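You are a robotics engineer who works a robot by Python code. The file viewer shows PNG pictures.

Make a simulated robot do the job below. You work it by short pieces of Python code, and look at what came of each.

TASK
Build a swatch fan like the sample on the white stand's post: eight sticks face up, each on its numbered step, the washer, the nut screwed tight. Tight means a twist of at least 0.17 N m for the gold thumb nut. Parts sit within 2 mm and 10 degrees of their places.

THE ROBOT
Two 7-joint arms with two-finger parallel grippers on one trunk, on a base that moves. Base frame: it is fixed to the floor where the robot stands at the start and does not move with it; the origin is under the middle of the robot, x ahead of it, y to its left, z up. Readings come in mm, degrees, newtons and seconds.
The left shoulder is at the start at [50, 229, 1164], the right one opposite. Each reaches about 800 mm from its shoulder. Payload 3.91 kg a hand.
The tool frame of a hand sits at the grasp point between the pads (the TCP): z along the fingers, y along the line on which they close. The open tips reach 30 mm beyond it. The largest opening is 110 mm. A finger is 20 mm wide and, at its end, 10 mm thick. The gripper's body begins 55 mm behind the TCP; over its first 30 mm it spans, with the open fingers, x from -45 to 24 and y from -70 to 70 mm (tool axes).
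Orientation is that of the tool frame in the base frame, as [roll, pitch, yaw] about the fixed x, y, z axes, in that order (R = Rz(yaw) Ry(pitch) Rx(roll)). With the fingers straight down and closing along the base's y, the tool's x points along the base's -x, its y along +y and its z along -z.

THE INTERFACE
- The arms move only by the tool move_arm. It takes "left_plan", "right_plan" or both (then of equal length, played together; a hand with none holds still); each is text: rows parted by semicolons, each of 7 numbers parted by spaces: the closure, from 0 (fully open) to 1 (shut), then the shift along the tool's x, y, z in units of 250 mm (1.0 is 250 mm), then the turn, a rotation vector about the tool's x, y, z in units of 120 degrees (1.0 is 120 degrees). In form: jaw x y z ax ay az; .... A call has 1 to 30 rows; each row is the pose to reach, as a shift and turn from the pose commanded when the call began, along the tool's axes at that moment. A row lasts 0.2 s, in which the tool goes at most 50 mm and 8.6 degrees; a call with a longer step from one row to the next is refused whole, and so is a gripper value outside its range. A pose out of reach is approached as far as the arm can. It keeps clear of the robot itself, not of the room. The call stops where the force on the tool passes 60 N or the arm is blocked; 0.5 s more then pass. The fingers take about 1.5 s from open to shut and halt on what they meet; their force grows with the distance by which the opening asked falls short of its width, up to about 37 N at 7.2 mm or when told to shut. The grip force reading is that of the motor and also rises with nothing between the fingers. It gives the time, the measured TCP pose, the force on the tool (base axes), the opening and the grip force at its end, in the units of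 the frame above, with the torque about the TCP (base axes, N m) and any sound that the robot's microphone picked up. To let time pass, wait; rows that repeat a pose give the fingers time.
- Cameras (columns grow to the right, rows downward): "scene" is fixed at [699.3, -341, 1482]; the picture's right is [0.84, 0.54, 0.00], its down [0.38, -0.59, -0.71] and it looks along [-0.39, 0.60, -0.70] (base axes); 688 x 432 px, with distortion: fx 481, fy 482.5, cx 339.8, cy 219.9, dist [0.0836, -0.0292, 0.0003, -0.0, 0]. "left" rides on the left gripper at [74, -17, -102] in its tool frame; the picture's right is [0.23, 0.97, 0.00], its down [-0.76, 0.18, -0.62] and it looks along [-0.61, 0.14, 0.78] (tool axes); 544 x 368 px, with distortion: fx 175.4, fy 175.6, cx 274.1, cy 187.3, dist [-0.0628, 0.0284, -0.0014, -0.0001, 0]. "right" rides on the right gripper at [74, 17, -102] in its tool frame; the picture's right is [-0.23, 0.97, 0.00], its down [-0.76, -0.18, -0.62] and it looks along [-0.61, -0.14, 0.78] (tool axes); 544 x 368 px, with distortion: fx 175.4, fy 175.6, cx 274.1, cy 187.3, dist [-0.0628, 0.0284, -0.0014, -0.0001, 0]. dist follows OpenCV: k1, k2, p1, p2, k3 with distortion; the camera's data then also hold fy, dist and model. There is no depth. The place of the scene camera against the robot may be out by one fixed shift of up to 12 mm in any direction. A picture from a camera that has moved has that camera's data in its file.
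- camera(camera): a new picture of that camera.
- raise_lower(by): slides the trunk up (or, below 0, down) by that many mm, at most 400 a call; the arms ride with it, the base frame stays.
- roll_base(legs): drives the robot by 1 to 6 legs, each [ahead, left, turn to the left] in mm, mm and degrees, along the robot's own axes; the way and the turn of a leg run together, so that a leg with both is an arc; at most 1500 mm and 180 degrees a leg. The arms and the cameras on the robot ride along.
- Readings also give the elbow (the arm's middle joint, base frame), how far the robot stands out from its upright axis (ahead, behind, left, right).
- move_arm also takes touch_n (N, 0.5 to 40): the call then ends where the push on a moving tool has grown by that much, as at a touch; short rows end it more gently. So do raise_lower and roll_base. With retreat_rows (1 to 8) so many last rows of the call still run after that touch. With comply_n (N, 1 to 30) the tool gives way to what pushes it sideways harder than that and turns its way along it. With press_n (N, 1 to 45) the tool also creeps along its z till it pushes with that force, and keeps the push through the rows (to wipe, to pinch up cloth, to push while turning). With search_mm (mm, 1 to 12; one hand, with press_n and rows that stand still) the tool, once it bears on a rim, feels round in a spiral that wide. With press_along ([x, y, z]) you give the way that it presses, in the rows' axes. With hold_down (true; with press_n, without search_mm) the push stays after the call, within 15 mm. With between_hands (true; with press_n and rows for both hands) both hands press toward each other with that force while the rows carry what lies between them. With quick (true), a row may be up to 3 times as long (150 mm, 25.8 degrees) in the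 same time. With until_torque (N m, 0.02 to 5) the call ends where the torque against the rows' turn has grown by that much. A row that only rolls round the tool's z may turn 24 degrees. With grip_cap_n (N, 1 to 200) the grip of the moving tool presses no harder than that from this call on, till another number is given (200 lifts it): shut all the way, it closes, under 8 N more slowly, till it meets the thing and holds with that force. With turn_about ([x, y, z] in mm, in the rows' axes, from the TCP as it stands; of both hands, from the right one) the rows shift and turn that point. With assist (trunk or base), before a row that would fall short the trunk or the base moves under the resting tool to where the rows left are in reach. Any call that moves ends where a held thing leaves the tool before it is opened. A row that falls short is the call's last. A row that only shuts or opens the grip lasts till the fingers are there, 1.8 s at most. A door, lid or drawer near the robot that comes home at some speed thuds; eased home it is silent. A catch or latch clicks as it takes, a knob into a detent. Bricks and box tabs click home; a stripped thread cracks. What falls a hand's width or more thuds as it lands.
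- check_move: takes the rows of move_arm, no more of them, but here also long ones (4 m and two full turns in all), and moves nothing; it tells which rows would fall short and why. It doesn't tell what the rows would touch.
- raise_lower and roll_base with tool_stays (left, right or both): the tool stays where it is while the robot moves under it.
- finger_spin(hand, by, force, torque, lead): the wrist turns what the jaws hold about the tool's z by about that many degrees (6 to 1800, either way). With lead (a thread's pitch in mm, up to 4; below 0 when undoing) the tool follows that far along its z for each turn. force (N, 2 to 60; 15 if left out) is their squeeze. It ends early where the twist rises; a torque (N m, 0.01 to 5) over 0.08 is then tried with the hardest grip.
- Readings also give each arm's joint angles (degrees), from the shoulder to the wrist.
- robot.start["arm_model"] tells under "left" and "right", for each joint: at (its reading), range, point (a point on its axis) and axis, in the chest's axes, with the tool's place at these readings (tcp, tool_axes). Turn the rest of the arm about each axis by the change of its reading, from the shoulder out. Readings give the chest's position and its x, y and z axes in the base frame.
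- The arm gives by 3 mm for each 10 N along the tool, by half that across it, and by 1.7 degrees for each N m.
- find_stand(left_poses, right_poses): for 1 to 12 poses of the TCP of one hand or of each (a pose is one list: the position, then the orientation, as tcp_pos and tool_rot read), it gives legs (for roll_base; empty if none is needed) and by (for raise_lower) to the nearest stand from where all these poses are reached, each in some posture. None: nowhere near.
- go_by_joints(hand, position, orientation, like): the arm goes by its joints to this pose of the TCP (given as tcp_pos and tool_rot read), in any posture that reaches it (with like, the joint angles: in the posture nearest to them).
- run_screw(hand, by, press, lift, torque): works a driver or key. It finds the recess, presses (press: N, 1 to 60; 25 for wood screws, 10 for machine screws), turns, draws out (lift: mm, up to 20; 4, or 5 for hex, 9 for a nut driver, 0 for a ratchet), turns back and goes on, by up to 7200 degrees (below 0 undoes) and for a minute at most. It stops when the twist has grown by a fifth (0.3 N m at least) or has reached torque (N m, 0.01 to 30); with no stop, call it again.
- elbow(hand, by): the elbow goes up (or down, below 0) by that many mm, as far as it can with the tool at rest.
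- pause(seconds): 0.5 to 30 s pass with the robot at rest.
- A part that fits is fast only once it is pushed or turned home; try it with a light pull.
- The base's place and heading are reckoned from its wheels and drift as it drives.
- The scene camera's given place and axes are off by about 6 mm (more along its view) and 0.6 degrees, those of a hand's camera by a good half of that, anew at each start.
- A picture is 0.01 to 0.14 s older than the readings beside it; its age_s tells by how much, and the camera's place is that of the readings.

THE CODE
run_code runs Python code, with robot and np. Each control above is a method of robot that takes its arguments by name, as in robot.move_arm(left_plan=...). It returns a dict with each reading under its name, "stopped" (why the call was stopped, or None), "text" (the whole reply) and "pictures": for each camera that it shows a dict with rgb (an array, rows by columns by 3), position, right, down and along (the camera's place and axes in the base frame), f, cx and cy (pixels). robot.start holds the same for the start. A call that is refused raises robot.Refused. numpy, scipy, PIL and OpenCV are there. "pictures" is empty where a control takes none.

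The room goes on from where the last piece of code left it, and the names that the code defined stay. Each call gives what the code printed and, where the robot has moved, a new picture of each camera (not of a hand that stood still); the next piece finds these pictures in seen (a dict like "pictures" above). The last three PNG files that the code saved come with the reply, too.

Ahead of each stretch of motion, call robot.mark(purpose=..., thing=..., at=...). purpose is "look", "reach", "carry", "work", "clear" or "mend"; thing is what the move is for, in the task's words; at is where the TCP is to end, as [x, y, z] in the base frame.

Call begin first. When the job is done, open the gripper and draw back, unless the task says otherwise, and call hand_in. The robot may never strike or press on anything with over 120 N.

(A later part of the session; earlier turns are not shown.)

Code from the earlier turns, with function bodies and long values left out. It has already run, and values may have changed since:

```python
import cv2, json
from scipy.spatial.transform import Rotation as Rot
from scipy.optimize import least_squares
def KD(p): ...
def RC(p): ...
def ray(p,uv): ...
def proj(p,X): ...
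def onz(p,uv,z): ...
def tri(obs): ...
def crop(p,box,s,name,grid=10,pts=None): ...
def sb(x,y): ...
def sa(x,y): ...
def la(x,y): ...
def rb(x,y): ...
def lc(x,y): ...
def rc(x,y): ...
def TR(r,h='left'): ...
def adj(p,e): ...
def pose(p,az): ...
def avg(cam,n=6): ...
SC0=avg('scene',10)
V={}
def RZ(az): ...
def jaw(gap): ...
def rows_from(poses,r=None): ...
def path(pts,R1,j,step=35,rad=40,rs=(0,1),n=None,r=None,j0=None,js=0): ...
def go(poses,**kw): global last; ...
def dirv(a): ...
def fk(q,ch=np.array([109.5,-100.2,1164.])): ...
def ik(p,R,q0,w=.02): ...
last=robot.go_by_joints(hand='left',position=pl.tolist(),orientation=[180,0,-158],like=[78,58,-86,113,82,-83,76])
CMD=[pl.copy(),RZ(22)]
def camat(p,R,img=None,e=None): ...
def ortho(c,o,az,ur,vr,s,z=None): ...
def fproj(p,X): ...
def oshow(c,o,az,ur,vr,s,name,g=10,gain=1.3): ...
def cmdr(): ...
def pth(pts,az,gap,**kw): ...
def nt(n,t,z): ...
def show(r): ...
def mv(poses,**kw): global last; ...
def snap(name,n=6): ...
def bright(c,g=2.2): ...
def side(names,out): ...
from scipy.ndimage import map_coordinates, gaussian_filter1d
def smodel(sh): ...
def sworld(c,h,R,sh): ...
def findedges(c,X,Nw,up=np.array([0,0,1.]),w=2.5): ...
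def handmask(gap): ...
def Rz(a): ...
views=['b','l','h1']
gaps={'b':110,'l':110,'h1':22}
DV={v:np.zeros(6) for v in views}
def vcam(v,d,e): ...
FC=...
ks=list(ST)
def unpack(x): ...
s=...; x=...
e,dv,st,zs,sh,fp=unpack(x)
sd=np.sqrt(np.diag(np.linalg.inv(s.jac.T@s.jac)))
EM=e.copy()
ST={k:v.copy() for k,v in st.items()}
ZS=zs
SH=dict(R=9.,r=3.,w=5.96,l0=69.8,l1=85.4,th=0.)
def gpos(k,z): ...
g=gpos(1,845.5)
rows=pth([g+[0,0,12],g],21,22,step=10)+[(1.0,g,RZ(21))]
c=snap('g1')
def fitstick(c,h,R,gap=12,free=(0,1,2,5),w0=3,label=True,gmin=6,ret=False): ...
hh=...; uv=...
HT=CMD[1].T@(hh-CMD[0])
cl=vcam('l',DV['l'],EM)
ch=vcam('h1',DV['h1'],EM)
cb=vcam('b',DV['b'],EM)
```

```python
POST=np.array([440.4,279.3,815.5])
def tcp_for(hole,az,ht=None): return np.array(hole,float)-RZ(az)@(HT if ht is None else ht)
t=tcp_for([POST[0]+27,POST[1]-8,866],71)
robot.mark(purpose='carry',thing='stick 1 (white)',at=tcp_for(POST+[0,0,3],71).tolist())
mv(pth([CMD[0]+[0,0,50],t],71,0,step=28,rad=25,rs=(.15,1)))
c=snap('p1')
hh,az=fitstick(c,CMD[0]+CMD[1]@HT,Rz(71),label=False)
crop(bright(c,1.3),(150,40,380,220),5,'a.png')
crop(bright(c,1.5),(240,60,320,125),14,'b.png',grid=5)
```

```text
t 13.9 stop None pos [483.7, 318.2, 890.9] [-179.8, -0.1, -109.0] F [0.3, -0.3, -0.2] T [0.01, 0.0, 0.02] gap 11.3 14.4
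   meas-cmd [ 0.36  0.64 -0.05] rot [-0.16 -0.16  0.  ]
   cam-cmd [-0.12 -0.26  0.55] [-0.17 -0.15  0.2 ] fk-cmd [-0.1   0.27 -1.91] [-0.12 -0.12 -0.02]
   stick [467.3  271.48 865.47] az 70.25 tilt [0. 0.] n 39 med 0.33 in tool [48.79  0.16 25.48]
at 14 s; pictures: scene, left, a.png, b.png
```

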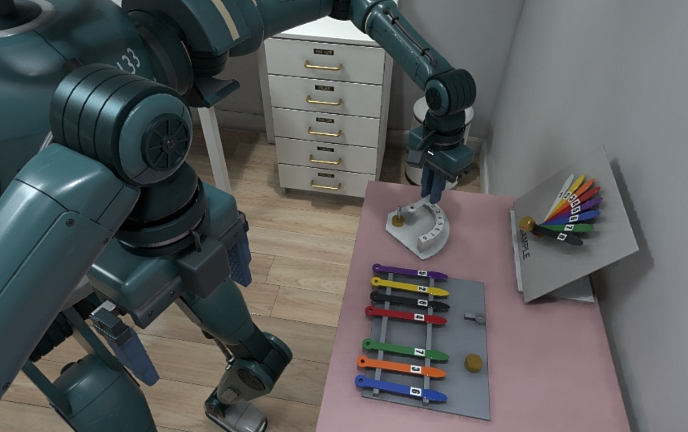

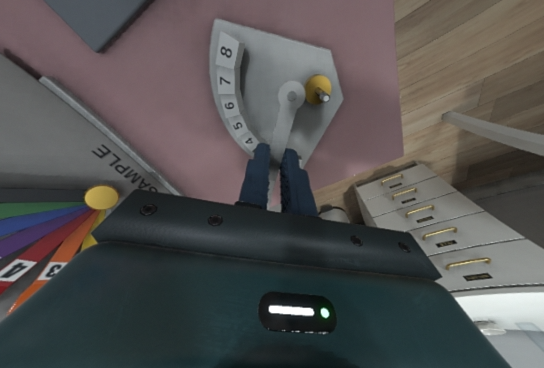

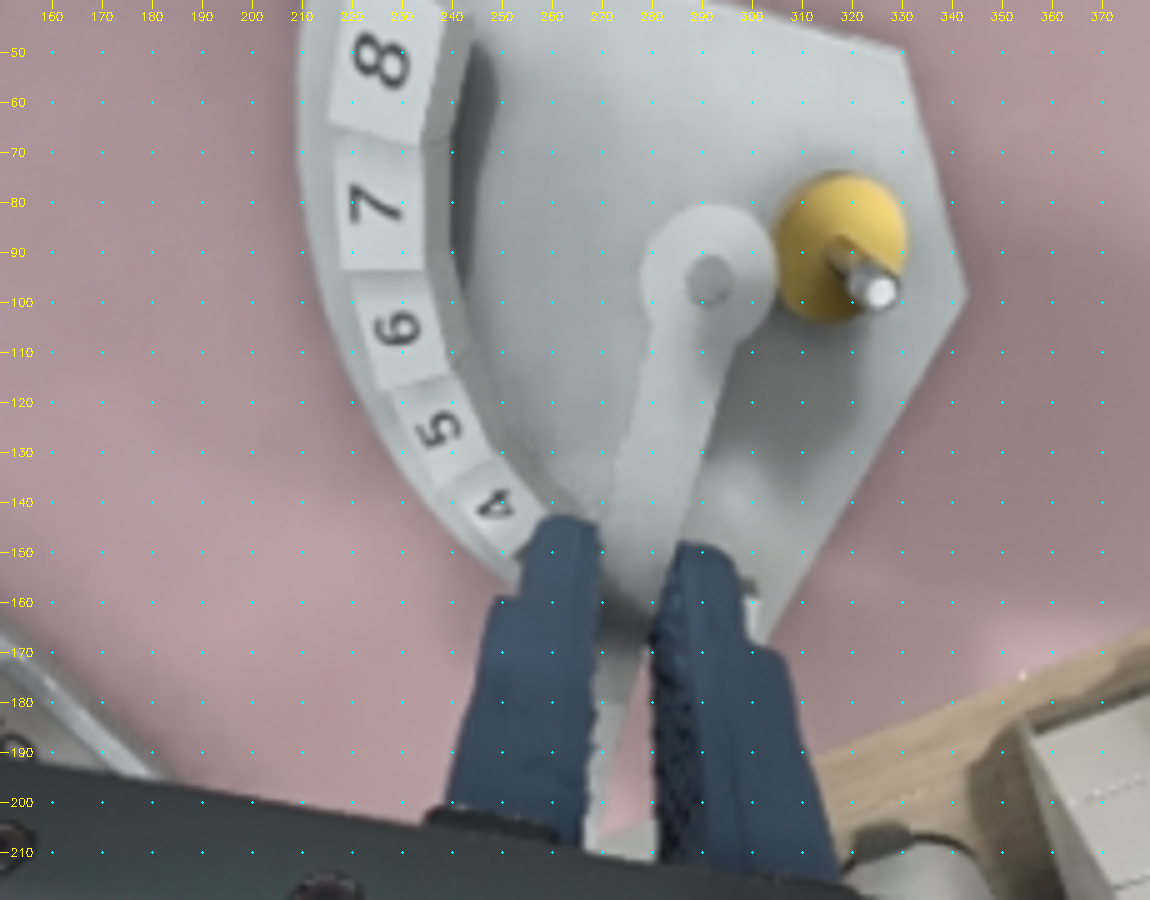

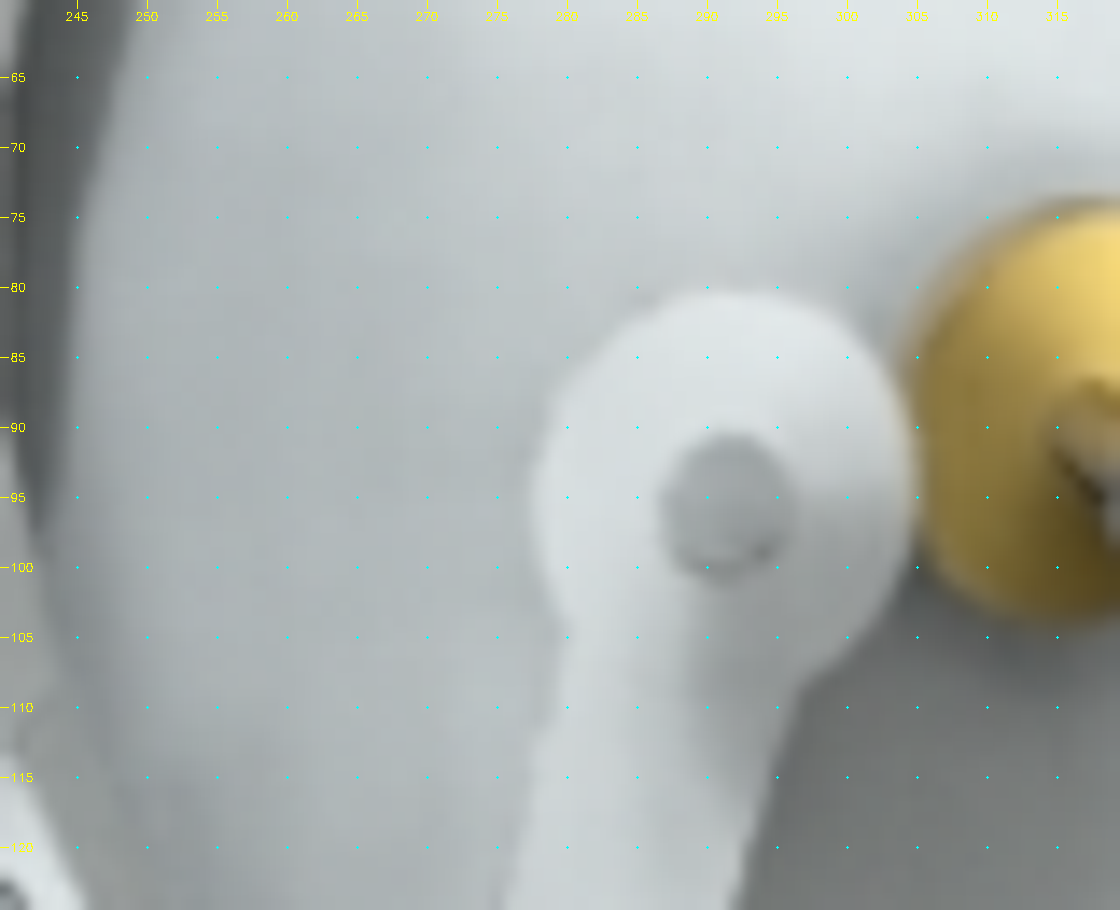

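```python
def fitcircle(c,C,R,angs=np.arange(0,360,10),w=2.5,freeR=True,gmin=5,mask=None):
    x=np.r_[C[:2],R]; a=np.radians(angs); N=np.c_[np.cos(a),np.sin(a),0*a]
    for ww in(w,1.2):
        uv,n,g=findedges(c,np.r_[x[:2],C[2]]+N*x[2],N,w=ww); ok=g>gmin
        if mask is not None: ii=np.clip(uv.round().astype(int),0,[543,367]); ok&=mask[ii[:,1],ii[:,0]]==0
        f=lambda y:(((fproj(c,np.r_[y[:2],C[2]]+N*(y[2] if freeR else R))-uv)*n).sum(1)/.3)[ok]
        s=least_squares(f,x,loss='cauchy'); x=s.x
    return x,int(ok.sum()),float(np.median(np.abs(s.fun)).round(2))
print('collar',fitcircle(c,POST,12,np.arange(30,290,8)))
print('top',[onz(c,(325.7,97.9),z) for z in (846,848,850,852)])
print('l',fitcircle(cl,POST,12,np.r_[10:80:6,130:195:6]),'h',fitcircle(ch,POST,12,np.r_[10:80:6,130:195:6]))
oshow(c,[POST[0],POST[1],849],0,(-12,12),(-12,12),20,'t1.png',g=2,gain=1.2)
oshow(c,POST,0,(-16,16),(-16,16),15,'t2.png',g=2,gain=1.2)
oshow(cl,[POST[0],POST[1],849],0,(-12,12),(-12,12),20,'t3.png',g=2,gain=2.2)
side(['t1.png','t2.png','t3.png'],'a.png')
oshow(c,[POST[0],POST[1],805.5],22,(-40,115),(-100,100),5,'b.png',gain=1.2)
crop(bright(ch,1.6),(390,135,544,235),7,'c.png')
for k,uv in {8:(225.7,51.5),7:(224.5,80.3),6:(228.8,105),5:(237.2,125.4),4:(248.7,140.7)}.items():
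    d=onz(c,uv,815.5+3*(k-1))-POST; print(k,np.hypot(*d[:2]),np.degrees(np.arctan2(d[1],d[0])))
for k,uv in [(8,(215.2,63.5)),(8,(233.3,67.8)),(7,(217.6,93.3)),(7,(234.3,93.2)),(6,(225.3,117.4)),(6,(239.8,114.3))]:
    d=onz(c,uv,815.5+3*(k-1))-POST; print(k,np.hypot(*d[:2]),np.degrees(np.arctan2(d[1],d[0])))
```

```text
collar (array([440.2 , 279.12,  12.  ]), 27, 0.27)
top [array([439.74, 279.47, 846.  ]), array([440.23, 279.02, 848.  ]), array([440.73, 278.56, 850.  ]), array([441.22, 278.11, 852.  ])]
l (array([440.44, 279.49,  11.81]), 23, 0.32) h (array([440.06, 280.62,  11.95]), 23, 0.2)
8 78.95444847966101 -27.250118890150063
7 78.87338856814112 -13.477527205401131
6 78.82293446365388 0.5027605370270123
5 78.9404999259936 14.685292397906082
4 78.63081118418556 28.563044345624874
8 85.3246035320668 -20.63683766125057
8 71.97416824512874 -21.098081435636303
7 85.47258674918999 -6.647827076888561
7 71.66443460168789 -6.7105248332156195
6 85.36226424056932 7.183230915644683
6 71.64848452520432 7.6146763289235455
at 14 s; pictures: a.png, b.png, c.png
```

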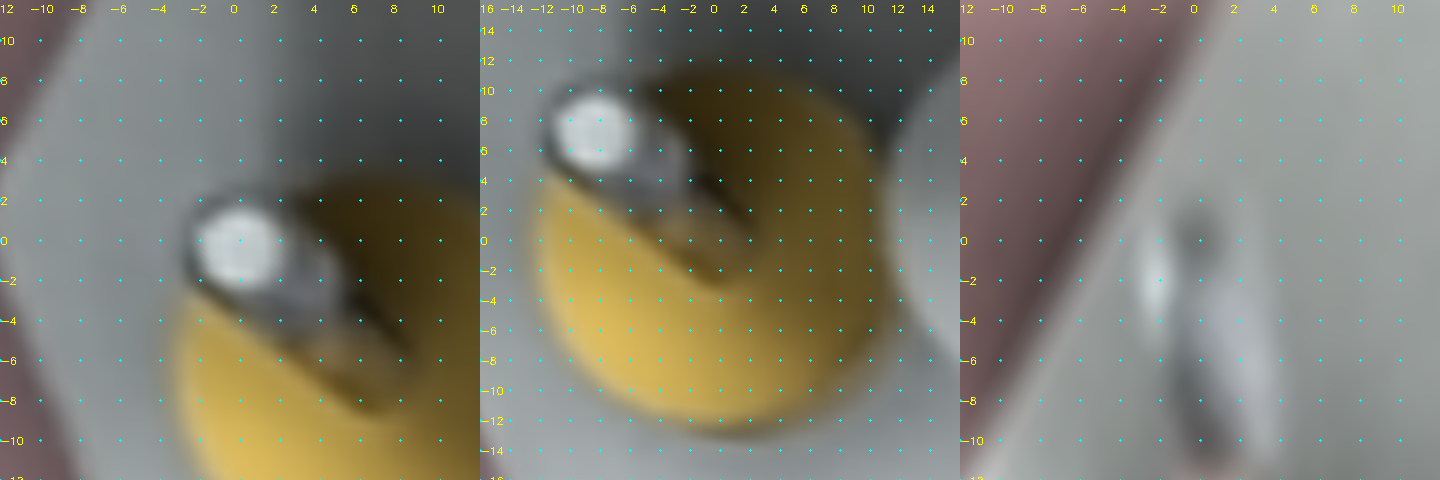

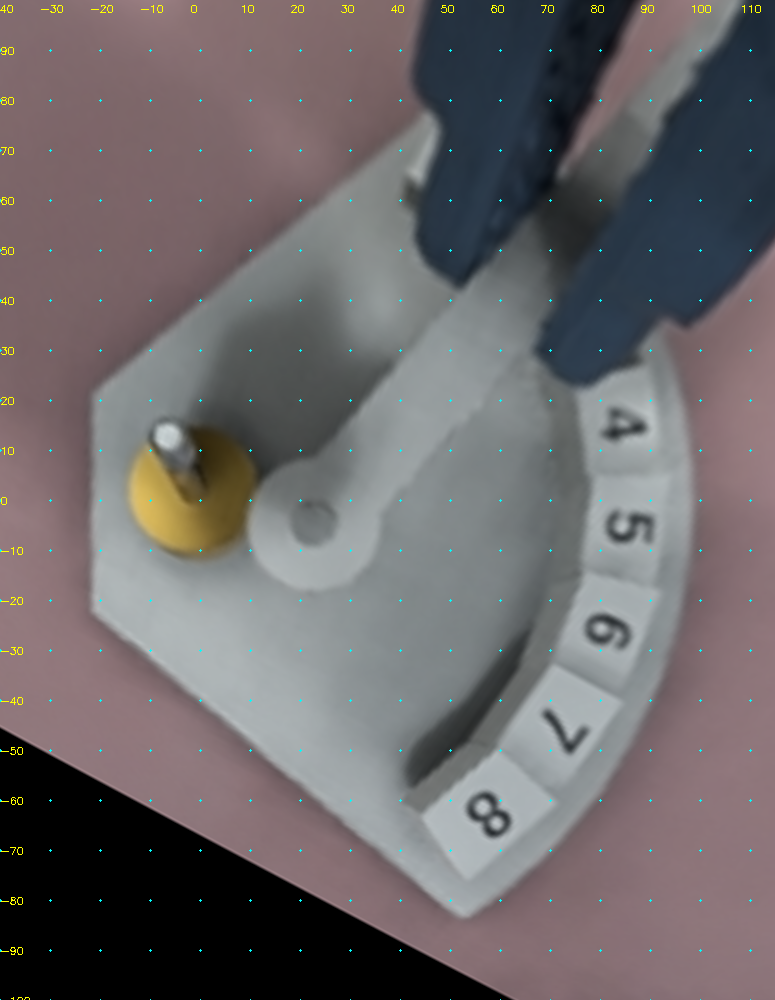

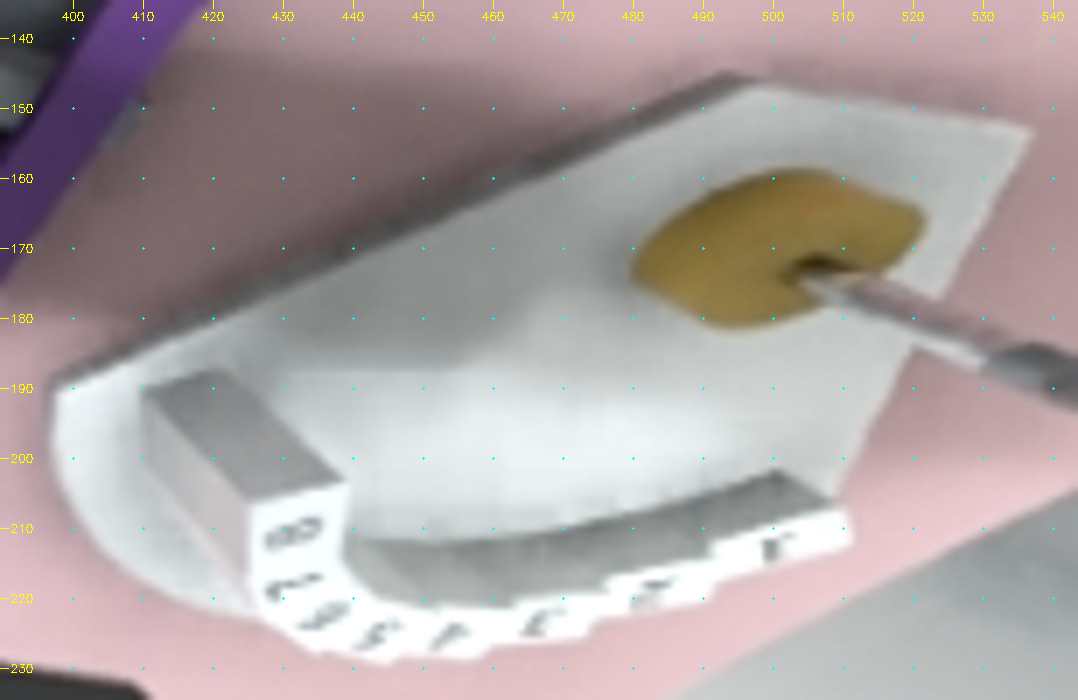

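```python
POST=np.array([440.25,279.05,815.5]); ZT=848.3; ZP=805.5
def stepaz(k): return 70.4-14*(k-1)
def plate(pp):
    a,b,cx_,cy_,Rr=pp; X=[];N=[]
    for A,B,n in(((-a,-b),(-a,b),10),((-a,b),(cx_,cy_),22),((cx_,-cy_),(-a,-b),22)):
        A=np.array(A);B=np.array(B);d=(B-A)/np.linalg.norm(B-A)
        for t in np.linspace(.08,.92,n): X.append([*(A+(B-A)*t),0]);N.append([-d[1],d[0],0])
    for t in np.radians(np.linspace(-54,54,37)): X.append([Rr*np.cos(t),Rr*np.sin(t),0]);N.append([np.cos(t),np.sin(t),0])
    return np.array(X),np.array(N)
PP=np.array([21.8,22,53.3,83.3,98.5]); PO=np.array([POST[0],POST[1],21.6])
def chroma(c):
    f=c['f32']; q=dict(c); q['f32']=np.repeat((200*f[...,1]/(f[...,0]+1))[...,None],3,2); return q
def plate_edges(c,X,N,w,gap):
    uv,n,g=findedges(c,X,N,w=w); m=handmask(gap); ii=np.clip(uv.round().astype(int),0,[543,367])
    f=c['f32']; col=lambda p:np.stack([map_coordinates(f[...,k],[p[:,1],p[:,0]],order=1) for k in range(3)],-1)
    o,i_=col(uv+3*n),col(uv-3*n)
    return uv,n,(g>6)&(m[ii[:,1],ii[:,0]]==0)&(o[:,0]/(o[:,1]+1)>1.1)&(np.abs(i_[:,0]/(i_[:,1]+1)-1)<.1)
x=np.r_[PO,PP]
for w in(2.5,1.2):
    X,N=plate(x[3:]); uv,n,ok=plate_edges(c,X@Rz(x[2]).T+[x[0],x[1],ZP],N@Rz(x[2]).T,w,12)
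    s=least_squares(lambda y:np.r_[(((fproj(c,plate(y[3:])[0]@Rz(y[2]).T+[y[0],y[1],ZP])-uv)*n).sum(1)/.3)[ok],(y-np.r_[PO,PP])/1],x,loss='cauchy'); x=s.x
print(x,ok.sum(),np.median(np.abs(s.fun))); PO=x[:3].copy(); PP=x[3:].copy()
def locate(c,gap=12,w0=3):
    """how the stand seems shifted in this view: dx dy dz dyaw"""
    X0,N0=plate(PP); x=np.zeros(4)
    Wd=lambda y:X0@Rz(PO[2]+y[3]).T+[PO[0]+y[0],PO[1]+y[1],ZP+y[2]]
    for w in(w0,1.2):
        uv,n,ok=plate_edges(c,Wd(x),N0@Rz(PO[2]+x[3]).T,w,gap)
        s=least_squares(lambda y:(((fproj(c,Wd(y))-uv)*n).sum(1)/.3)[ok],x,loss='cauchy'); x=s.x
    print('   stand seems at',x,'n',ok.sum(),'med',np.median(np.abs(s.fun)).round(2)); return x
locate(c); locate(cl,110)
HT=np.array([48.9,0.05,25.0])
t=tcp_for([POST[0],POST[1],ZT+5.3],70.6)
mv(pth([t+[0,0,8],t],70.6,0,step=10,rad=10))
c=snap('q1'); d=locate(c); hh,az=fitstick(c,CMD[0]+CMD[1]@HT,Rz(70.6),label=False,free=(0,1,5))
def holeview(c,hh,d,name='a.png',g=1.4):
    a=np.radians(np.arange(0,360,20)); cir=np.c_[np.cos(a),np.sin(a),0*a]; u,v=fproj(c,hh)[0].round().astype(int)
    crop(bright(c,g),(u-22,v-22,u+22,v+22),16,name,grid=0,pts=fproj(c,np.array([POST[0],POST[1],ZT])+d[:3]+2.1*cir))
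holeview(c,hh,d); print('miss',(POST+d[:3]-hh)[:2])
```

```text
[439.56 278.73  21.88  20.62  21.61  53.04  83.62  99.44] 70 0.32524798779898223
   stand seems at [-0.   -0.   -0.    0.01] n 70 med 0.34
   stand seems at [ 0.64 -1.14  1.08  0.34] n 68 med 0.5
t 15.5 stop None pos [456.3, 323.0, 877.8] [-179.8, 0.0, -109.4] F [0.3, -0.5, -0.7] T [-0.03, 0.03, -0.04] gap 11.3 14.2
   meas-cmd [-0.24 -2.16 -0.8 ] rot [-0.07 -0.19  0.  ]
   cam-cmd [-0.29 -0.11  0.4 ] [-0.13 -0.1   0.  ] fk-cmd [-0.24 -0.51 -1.48] [-0.07 -0.1  -0.13]
   stand seems at [ 0.08  1.14 -0.32  0.19] n 70 med 0.61
   stick [440.42 279.04 853.6 ] az 70.08 tilt [0. 0.] n 37 med 0.2 in tool [48.85 -0.11 25.  ]
miss [-0.09  1.15]
at 15 s; pictures: scene, left, a.png
```

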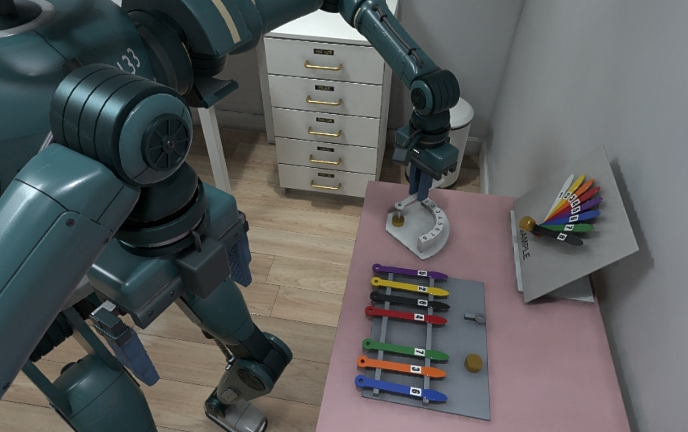

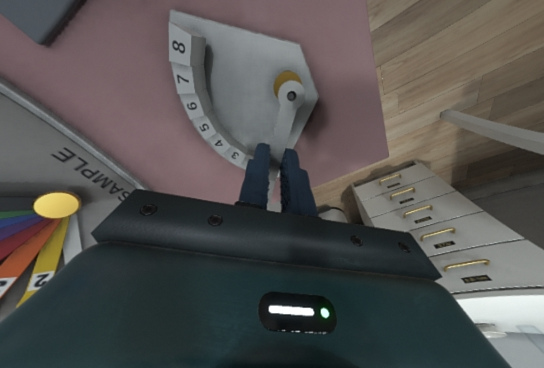

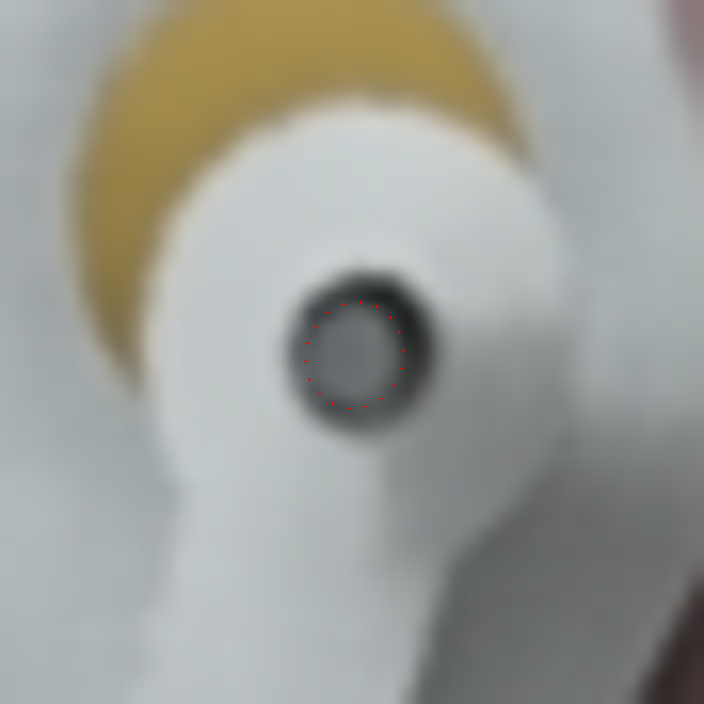

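```python
t=CMD[0]+[-0.1,1.15,-2.0]
mv([(1,CMD[0]+[-.1,1.15,-.8],CMD[1]),(1,t,CMD[1])])
c=snap('q1b'); d=locate(c); hh,az=fitstick(c,CMD[0]+CMD[1]@HT,Rz(70.6),label=False,free=(0,1,5))
holeview(c,hh,d); print('miss',(POST+d[:3]-hh)[:2])
```

```text
t 16.0 stop None pos [456.3, 326.0, 877.2] [-179.8, 0.0, -109.5] F [-0.2, -1.0, 1.4] T [-0.06, -0.03, 0.01] gap 11.3 13.6
   meas-cmd [-0.14 -0.31  0.6 ] rot [-0.07 -0.19 -0.1 ]
   cam-cmd [ 0.81 -0.16 -0.6 ] [-0.19 -0.09 -0.11] fk-cmd [-0.18 -0.44 -1.21] [-0.11 -0.07 -0.25]
   stand seems at [ 0.06  0.9  -0.81  0.22] n 68 med 0.64
   stick [440.31 280.1  851.6 ] az 70.22 tilt [0. 0.] n 37 med 0.2 in tool [48.94 -0.13 25.  ]
miss [ 0.   -0.15]
at 16 s; pictures: scene, a.png
```

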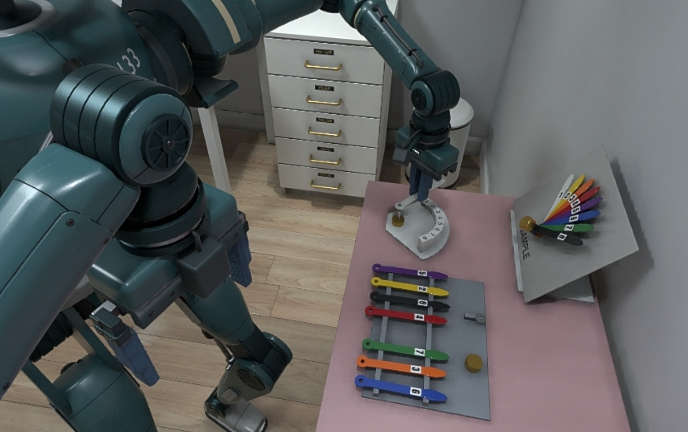

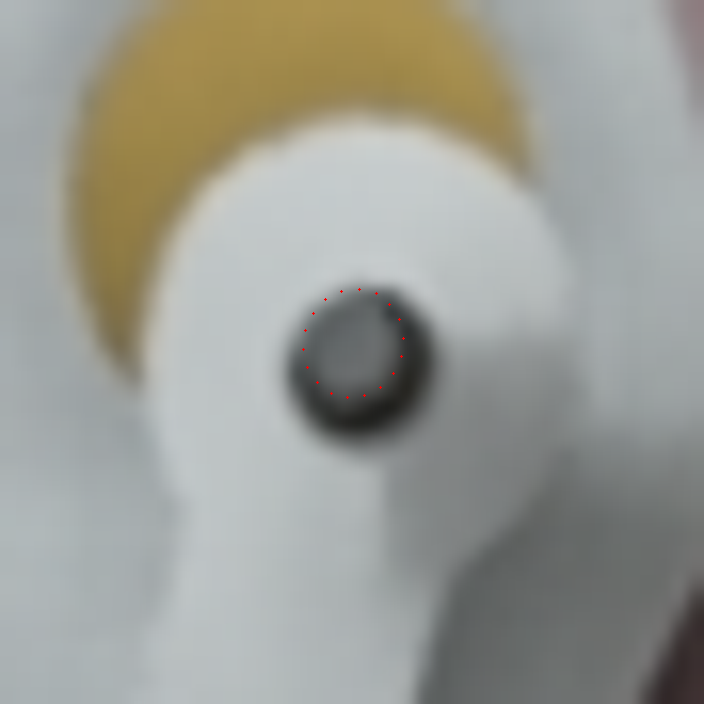

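```python
t=CMD[0].copy(); t[2]=818.3+25.0
mv(pth([t],70.6,0,n=9),touch_n=3); print(last['text'][:300])
c=snap('r1'); d=locate(c); hh,az=fitstick(c,CMD[0]+CMD[1]@HT,Rz(70.6),label=False)
crop(bright(c,1.3),(200,20,380,220),5,'a.png')
```

```text
t 18.6 stop stopped in row 9 (left hand): the force on the tool changed by as much as was asked; the commanded pose now lies on the row's line, as far along as the tool got pos [456.6, 326.2, 845.4] [-179.8, -0.1, -109.4] F [0.3, -2.3, 0.1] T [-0.01, -0.06, 0.03] gap 11.3 13.5
   stopped in row 9 (left hand) the force on the tool changed by as much as was asked; the commanded pose now lies on the row's line, as far along as the tool got
   meas-cmd [ 0.16 -0.11  2.1 ] rot [-0.16 -0.16  0.  ]
t: 18.6
left_tcp_pos: [456.6, 326.2, 845.4]
left_tool_rot: [-179.8, -0.1, -109.4]
left_wrist_force: [0.3, -2.3, 0.1]
left_torque: [-0.01, -0.06, 0.03]
left_finger_gap: 11.3
left_grip_force: 13.5
left_joint angles: [61.4, 85.6, -84.6, 110.8, 79.3, -69.1, 97.6]
left_elbow: [199.8, 435.5, 1142.6]
right
   cam-cmd [ 1.31 -0.76  1.  ] [-0.26 -0.19  0.18] fk-cmd [ 0.2   0.18 -0.34] [-0.07 -0.14 -0.05]
   stand seems at [-0.02  0.48 -0.78  0.5 ] n 51 med 0.72
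   stick [440.38 280.22 818.95] az 70.40 tilt [0. 0.] n 36 med 0.36 in tool [48.8  -0.16 24.35]
at 19 s; pictures: scene, left, a.png
```

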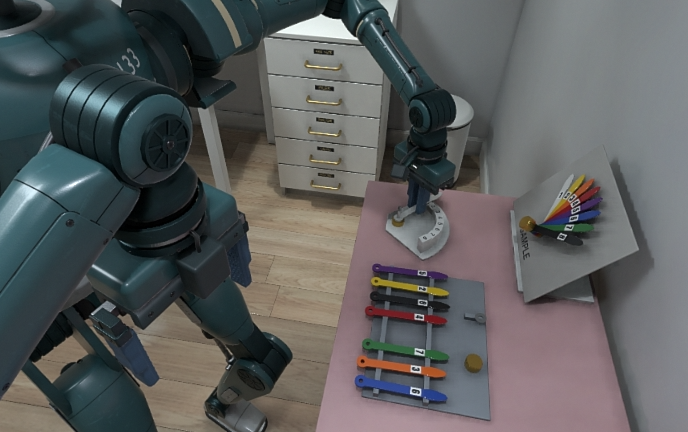

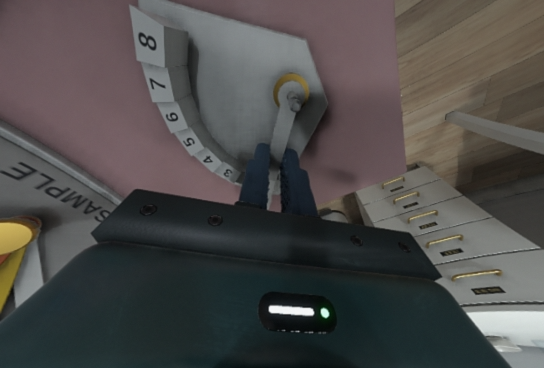

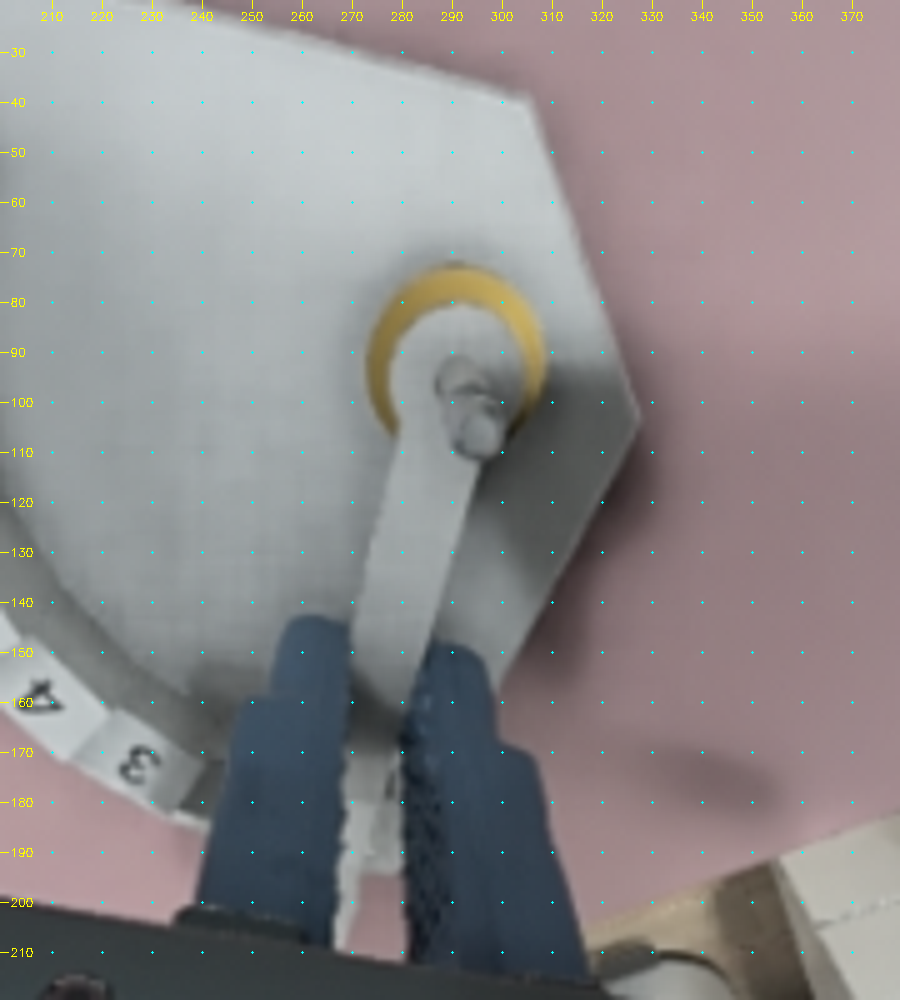

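```python
CMD[0][2]+=1.2
NAME={1:'stick 1 (white)',2:'stick 2 (yellow)',3:'stick 3 (orange)',4:'stick 4 (red)',5:'stick 5 (purple)',6:'stick 6 (blue)',7:'stick 7 (green)',8:'stick 8 (black)'}
def release(k):
    robot.mark(purpose='clear',thing=NAME[k],at=CMD[0].tolist())
    mv([(jaw(20),CMD[0].copy(),CMD[1])])
def approach(k,zh=856):
    g=gpos(k,zh); robot.mark(purpose='reach',thing=NAME[k],at=gpos(k,846.5).tolist())
    mv(pth([[CMD[0][0],CMD[0][1],897],[g[0],g[1],890],g],ST[k][2],20,step=32,rad=25,rs=(.12,.9)))
    c=snap('h%d'%k); hh,az=fitstick(c,np.r_[ST[k][:2],ZS],Rz(ST[k][2]),gap=20); print('   vs map',hh-np.r_[ST[k][:2],ZS],az-ST[k][2])
    return c,hh,az
release(1); c,hh,az=approach(2); d=locate(c,20)
crop(bright(c,1.3),(225,60,544,240),4,'a.png')
crop(avg('scene'),(370,170,480,280),8,'b.png')
```

```text
t 19.1 stop None pos [457.4, 327.6, 845.1] [-179.8, 0.0, -109.4] F [-0.5, -0.4, 1.1] T [-0.02, 0.03, 0.0] gap 20.3 0.0
   meas-cmd [0.96 1.29 0.6 ] rot [-0.07 -0.19  0.  ]
t 22.0 stop None pos [524.3, 138.5, 855.9] [-180.0, 0.0, -159.3] F [0.6, -0.1, 0.0] T [0.03, -0.03, -0.01] gap 20.3 0.0
   meas-cmd [ 0.43 -0.92 -0.1 ] rot [-0.   -0.   -0.05]
   cam-cmd [ 2.11 -0.5   0.3 ] [0.08 0.2  0.09] fk-cmd [ 0.62 -0.31 -1.31] [0.1  0.13 0.  ]
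   stick [478.54 122.75 819.72] az 21.05 tilt [0. 0.] n 61 med 0.31 in tool [48.29  0.48 36.28]
   vs map [-0.44  0.34 -0.66] 0.2934347618223292
   stand seems at [-0.66 -0.54  0.24 -0.  ] n 51 med 0.52
at 22 s; pictures: scene, left, a.png, b.png
```

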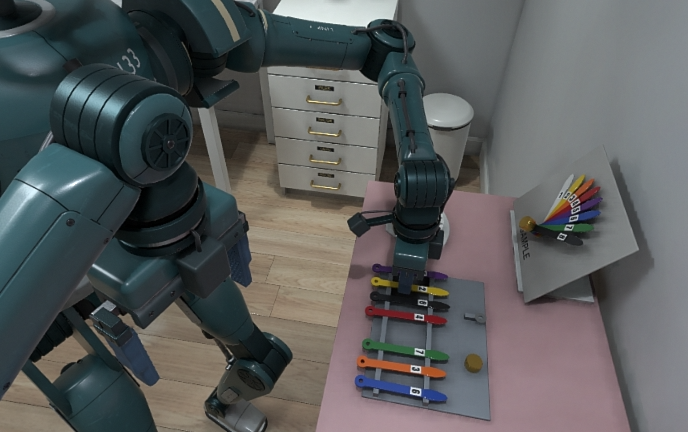

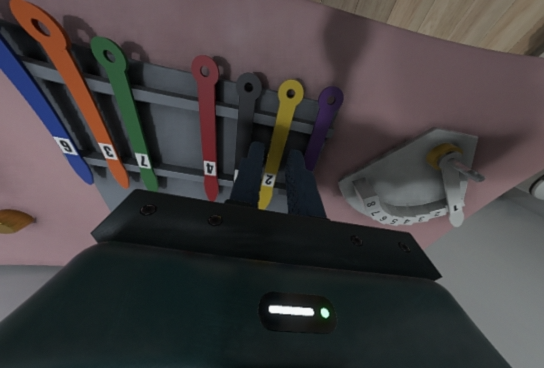

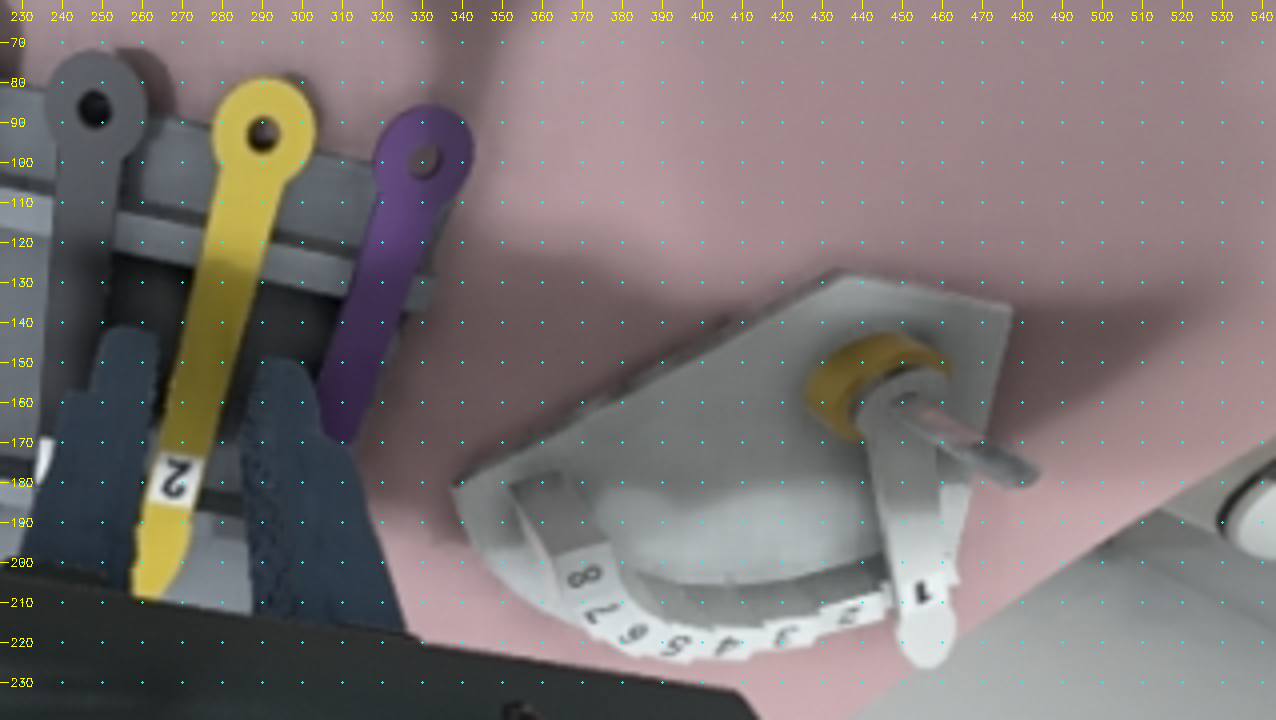

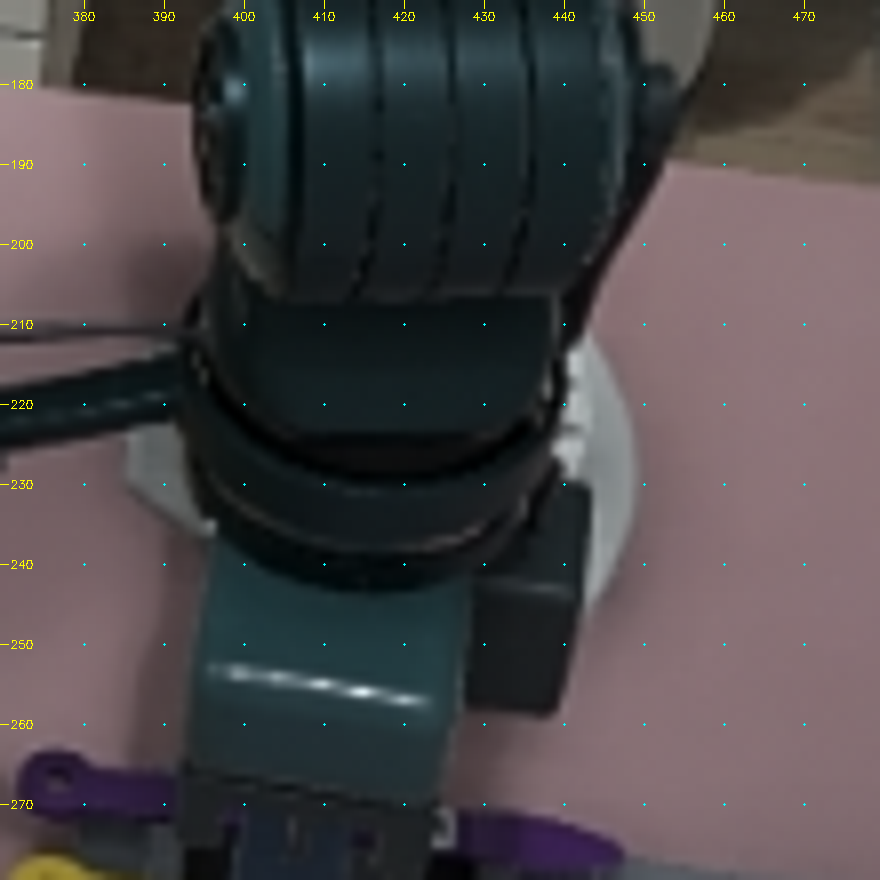

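```python
def grasp(k,hh,az,depth=26.2):
    global HT
    z=(hh[2]+ZS)/2; az=(az+ST[k][2])/2
    g=np.r_[hh[:2],z+depth]+47.8*dirv(az)
    mv(pth([g],az,20,n=3)+[(1.0,g,RZ(az))],grip_cap_n=15)
    c=snap('g%d'%k); h2,a2,uv=fitstick(c,np.r_[hh[:2],z],Rz(az),label=False,ret=True)
    HT=CMD[1].T@(h2-CMD[0]); crop(bright(c,1.4),(235,65,345,215),6,'a.png',pts=uv); return c
c=grasp(2,hh,az)
for k in(8,5,4): h_,a_=fitstick(c,np.r_[ST[k][:2],ZS],Rz(ST[k][2])); print(k,h_-np.r_[ST[k][:2],ZS])
```

```text
t 23.8 stop None pos [524.0, 139.7, 846.4] [-180.0, 0.0, -159.3] F [0.4, -0.1, -0.5] T [-0.01, 0.04, 0.02] gap 11.1 15.5
   meas-cmd [ 0.81 -0.1   0.15] rot [-0.  -0.  -0.2]
   cam-cmd [ 1.47 -0.52  0.15] [ 0.01 -0.02 -0.08] fk-cmd [ 1.13  0.06 -0.73] [ 0.07 -0.09 -0.2 ]
   stick [478.46 122.42 820.42] az 20.94 tilt [0. 0.] n 39 med 0.18 in tool [47.99 -0.28 25.82]
   stick [491.85  95.05 819.88] az 22.91 tilt [0. 0.] n 48 med 0.3 in tool [ 45.25 -30.63  26.36]
8 [-0.19 -0.38 -0.49]
   stick [465.7  147.6  822.54] az 23.31 tilt [0. 0.] n 39 med 0.54 in tool [50.93 27.8  23.71]
5 [-0.32 -1.62  2.16]
   stick [499.68  65.99 819.54] az 23.95 tilt [0. 0.] n 65 med 0.33 in tool [ 48.3  -60.57  26.71]
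4 [ 0.12 -0.24 -0.84]
at 24 s; pictures: scene, left, a.png
```

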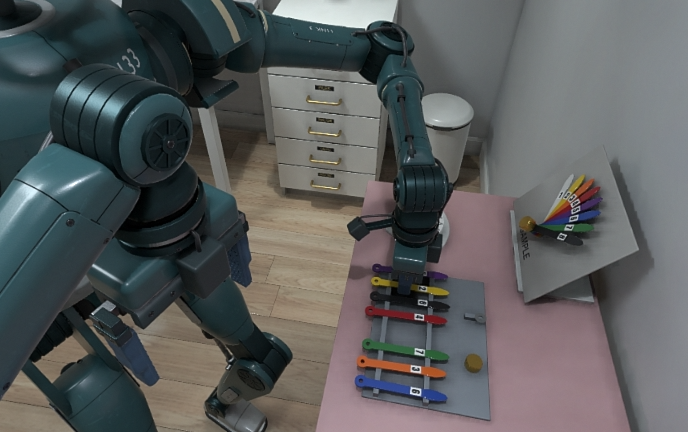

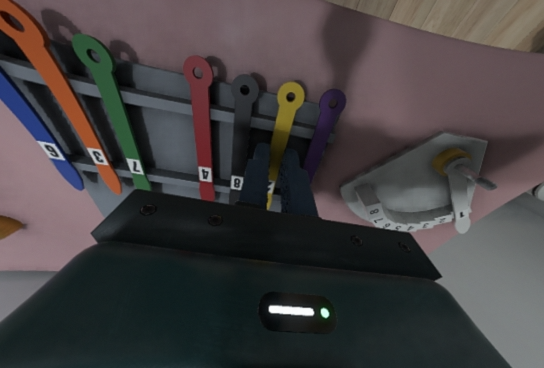

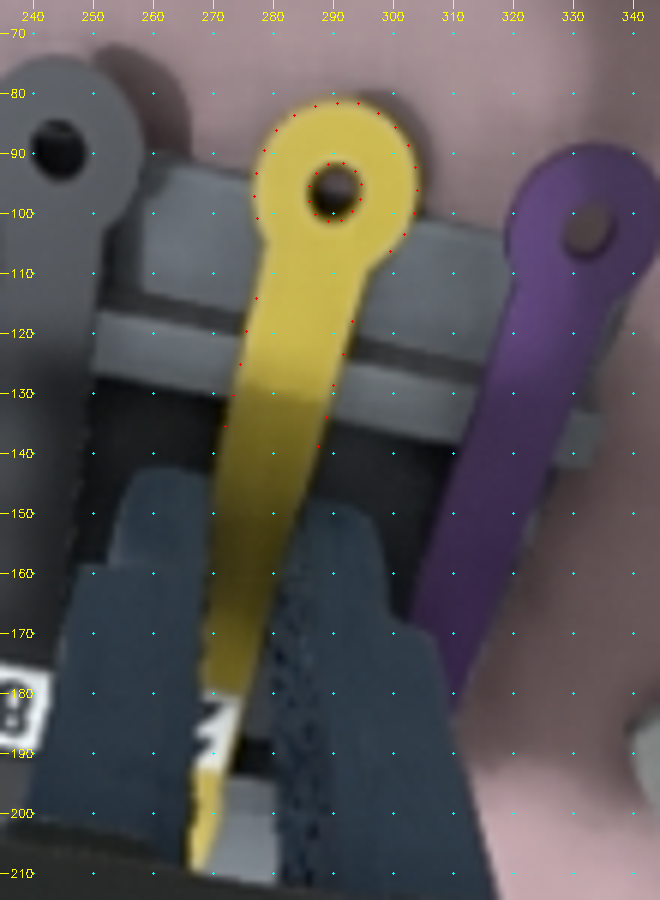

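```python
OFF=np.array([0.0,0.6,0])
def align(name):
    c=snap(name); d=locate(c); a0=np.degrees(np.arctan2(-CMD[1][1,0],-CMD[1][0,0]))
    fitstick(c,CMD[0]+CMD[1]@HT,Rz(a0),label=False)
    hh,az=fitstick(c,CMD[0]+CMD[1]@HT,Rz(a0),label=False,free=(0,1,5))
    holeview(c,hh,d); miss=(POST+d[:3]-hh)*[1,1,0]; print('miss',miss); return c,miss,d
def carry(k):
    a=stepaz(k)+.2; t=tcp_for(np.array([POST[0],POST[1],ZT+4.8])+OFF,a)
    robot.mark(purpose='carry',thing=NAME[k],at=tcp_for(POST+[0,0,3*k],a).tolist())
    mv(pth([[CMD[0][0],CMD[0][1],897],[t[0],t[1],900],t],a,0,step=28,rad=22,rs=(.15,.9)))
    return align('q%d'%k)
c,miss,d=carry(2)
```

```text
t 26.7 stop None pos [466.2, 321.0, 878.0] [180.0, -0.1, -123.5] F [-0.4, -0.7, 0.5] T [-0.03, 0.02, 0.0] gap 11.1 15.2
   meas-cmd [-0.24  1.13 -0.92] rot [-0.08  0.06 -0.1 ]
   cam-cmd [ 0.31  1.57 -0.62] [-0.08  0.06  0.13] fk-cmd [-0.08  1.17 -1.84] [-0.1   0.04 -0.11]
   stand seems at [ 0.8  -1.08  0.32  0.31] n 62 med 0.58
   stick [440.22 279.71 853.01] az 56.55 tilt [0. 0.] n 37 med 0.3 in tool [47.96 -0.22 25.92]
   stick [440.23 279.69 853.1 ] az 56.57 tilt [0. 0.] n 37 med 0.3 in tool [47.96 -0.24 25.82]
miss [ 0.82 -1.72 -0.  ]
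at 27 s; pictures: scene, left, a.png
```

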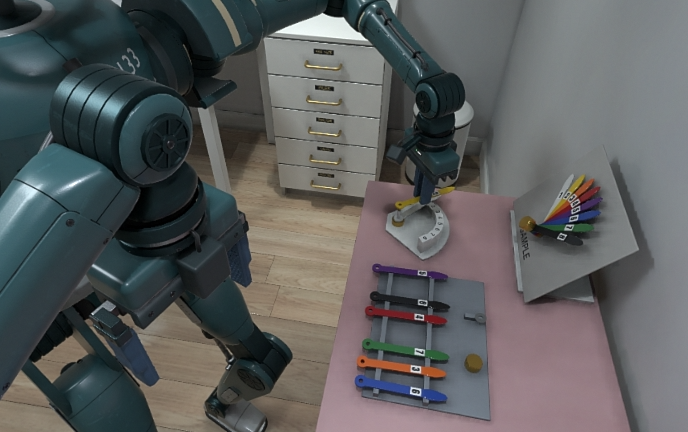

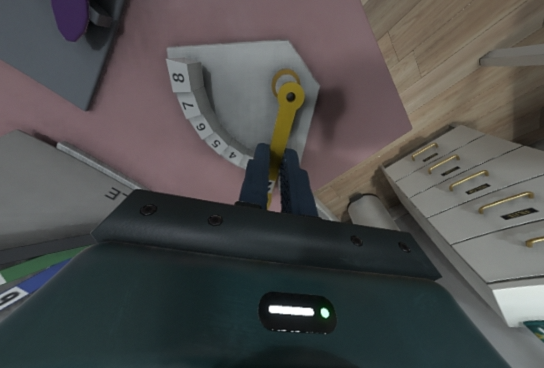

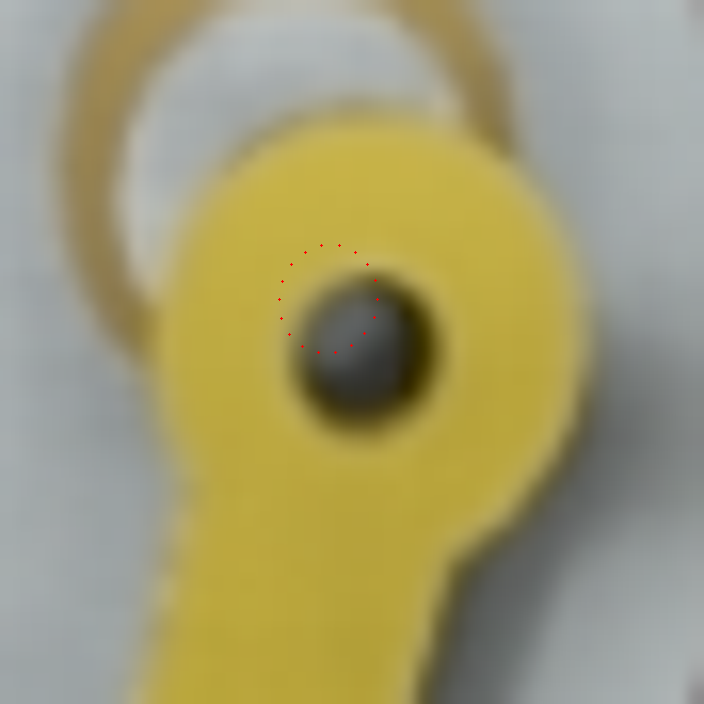

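```python
def nudge(miss,dz): mv([(1,CMD[0]+miss+[0,0,dz*.4],CMD[1]),(1,CMD[0]+miss+[0,0,dz],CMD[1])])
nudge(miss,-1.2); c,miss,d=align('q2b')
```

```text
t 27.3 stop None pos [466.1, 318.5, 877.9] [180.0, 0.0, -123.5] F [-1.1, -0.5, -0.3] T [-0.03, 0.01, 0.01] gap 11.1 15.0
   meas-cmd [-1.15  0.35  0.18] rot [ 0.  -0.  -0.1]
   cam-cmd [-0.41  1.19  0.68] [-0.04  0.02  0.05] fk-cmd [-0.08  0.49 -0.44] [-0.03  0.03 -0.12]
   stand seems at [ 0.69 -0.17 -1.12 -0.09] n 62 med 0.63
   stick [441.05 277.87 852.25] az 56.70 tilt [0. 0.] n 37 med 0.36 in tool [48.05 -0.29 25.47]
   stick [441.03 277.96 851.9 ] az 56.67 tilt [0. 0.] n 39 med 0.34 in tool [47.98 -0.23 25.82]
miss [-0.1   0.92 -0.  ]
at 27 s; pictures: scene, a.png
```

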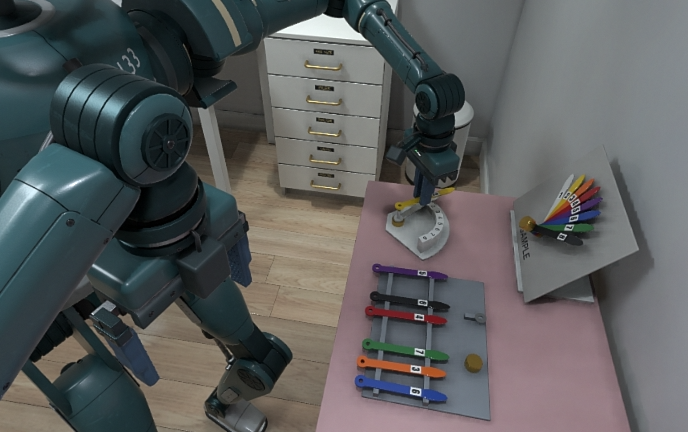

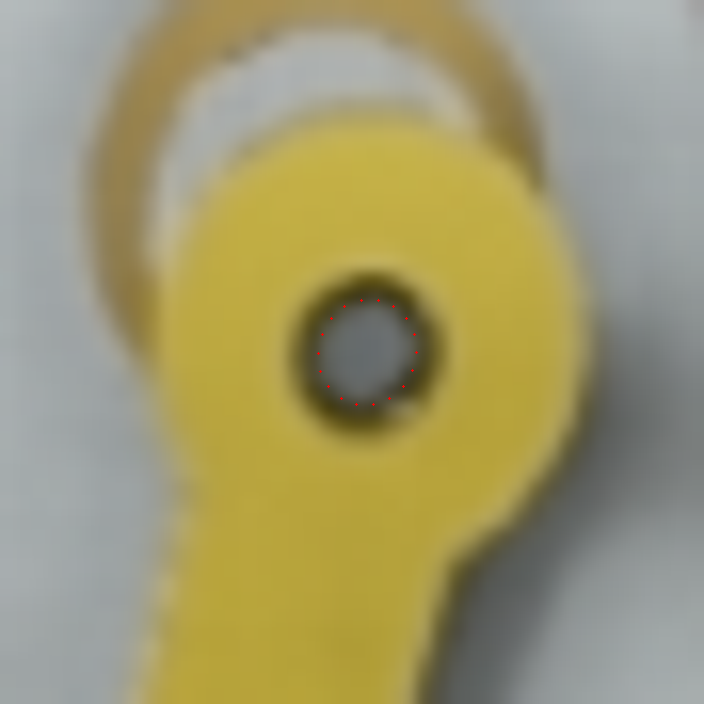

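```python
def enter(miss,dz=-3.2): mv([(1,CMD[0]+miss+[0,0,dz*f],CMD[1]) for f in (.1,.5,1)])
enter(miss*.85); c,miss,d=align('q2c')
```

```text
t 28.1 stop None pos [466.4, 320.3, 874.8] [180.0, 0.0, -123.5] F [-0.8, -0.3, 0.0] T [0.0, 0.0, 0.03] gap 11.1 15.8
   meas-cmd [-0.77  1.37  0.28] rot [ 0.  -0.  -0.1]
   cam-cmd [0.37 0.91 0.48] [-0.04  0.09  0.11] fk-cmd [ 0.29  0.84 -0.26] [ 0.04 -0.04  0.  ]
   stand seems at [ 0.11  0.59 -1.18 -0.05] n 61 med 0.69
   stick [440.94 278.57 849.38] az 56.61 tilt [0. 0.] n 37 med 0.43 in tool [48.13 -0.32 25.15]
   stick [440.9 278.7 848.7] az 56.56 tilt [0. 0.] n 37 med 0.37 in tool [48.04 -0.22 25.82]
miss [-0.54  0.94 -0.  ]
at 28 s; pictures: scene, left, a.png
```

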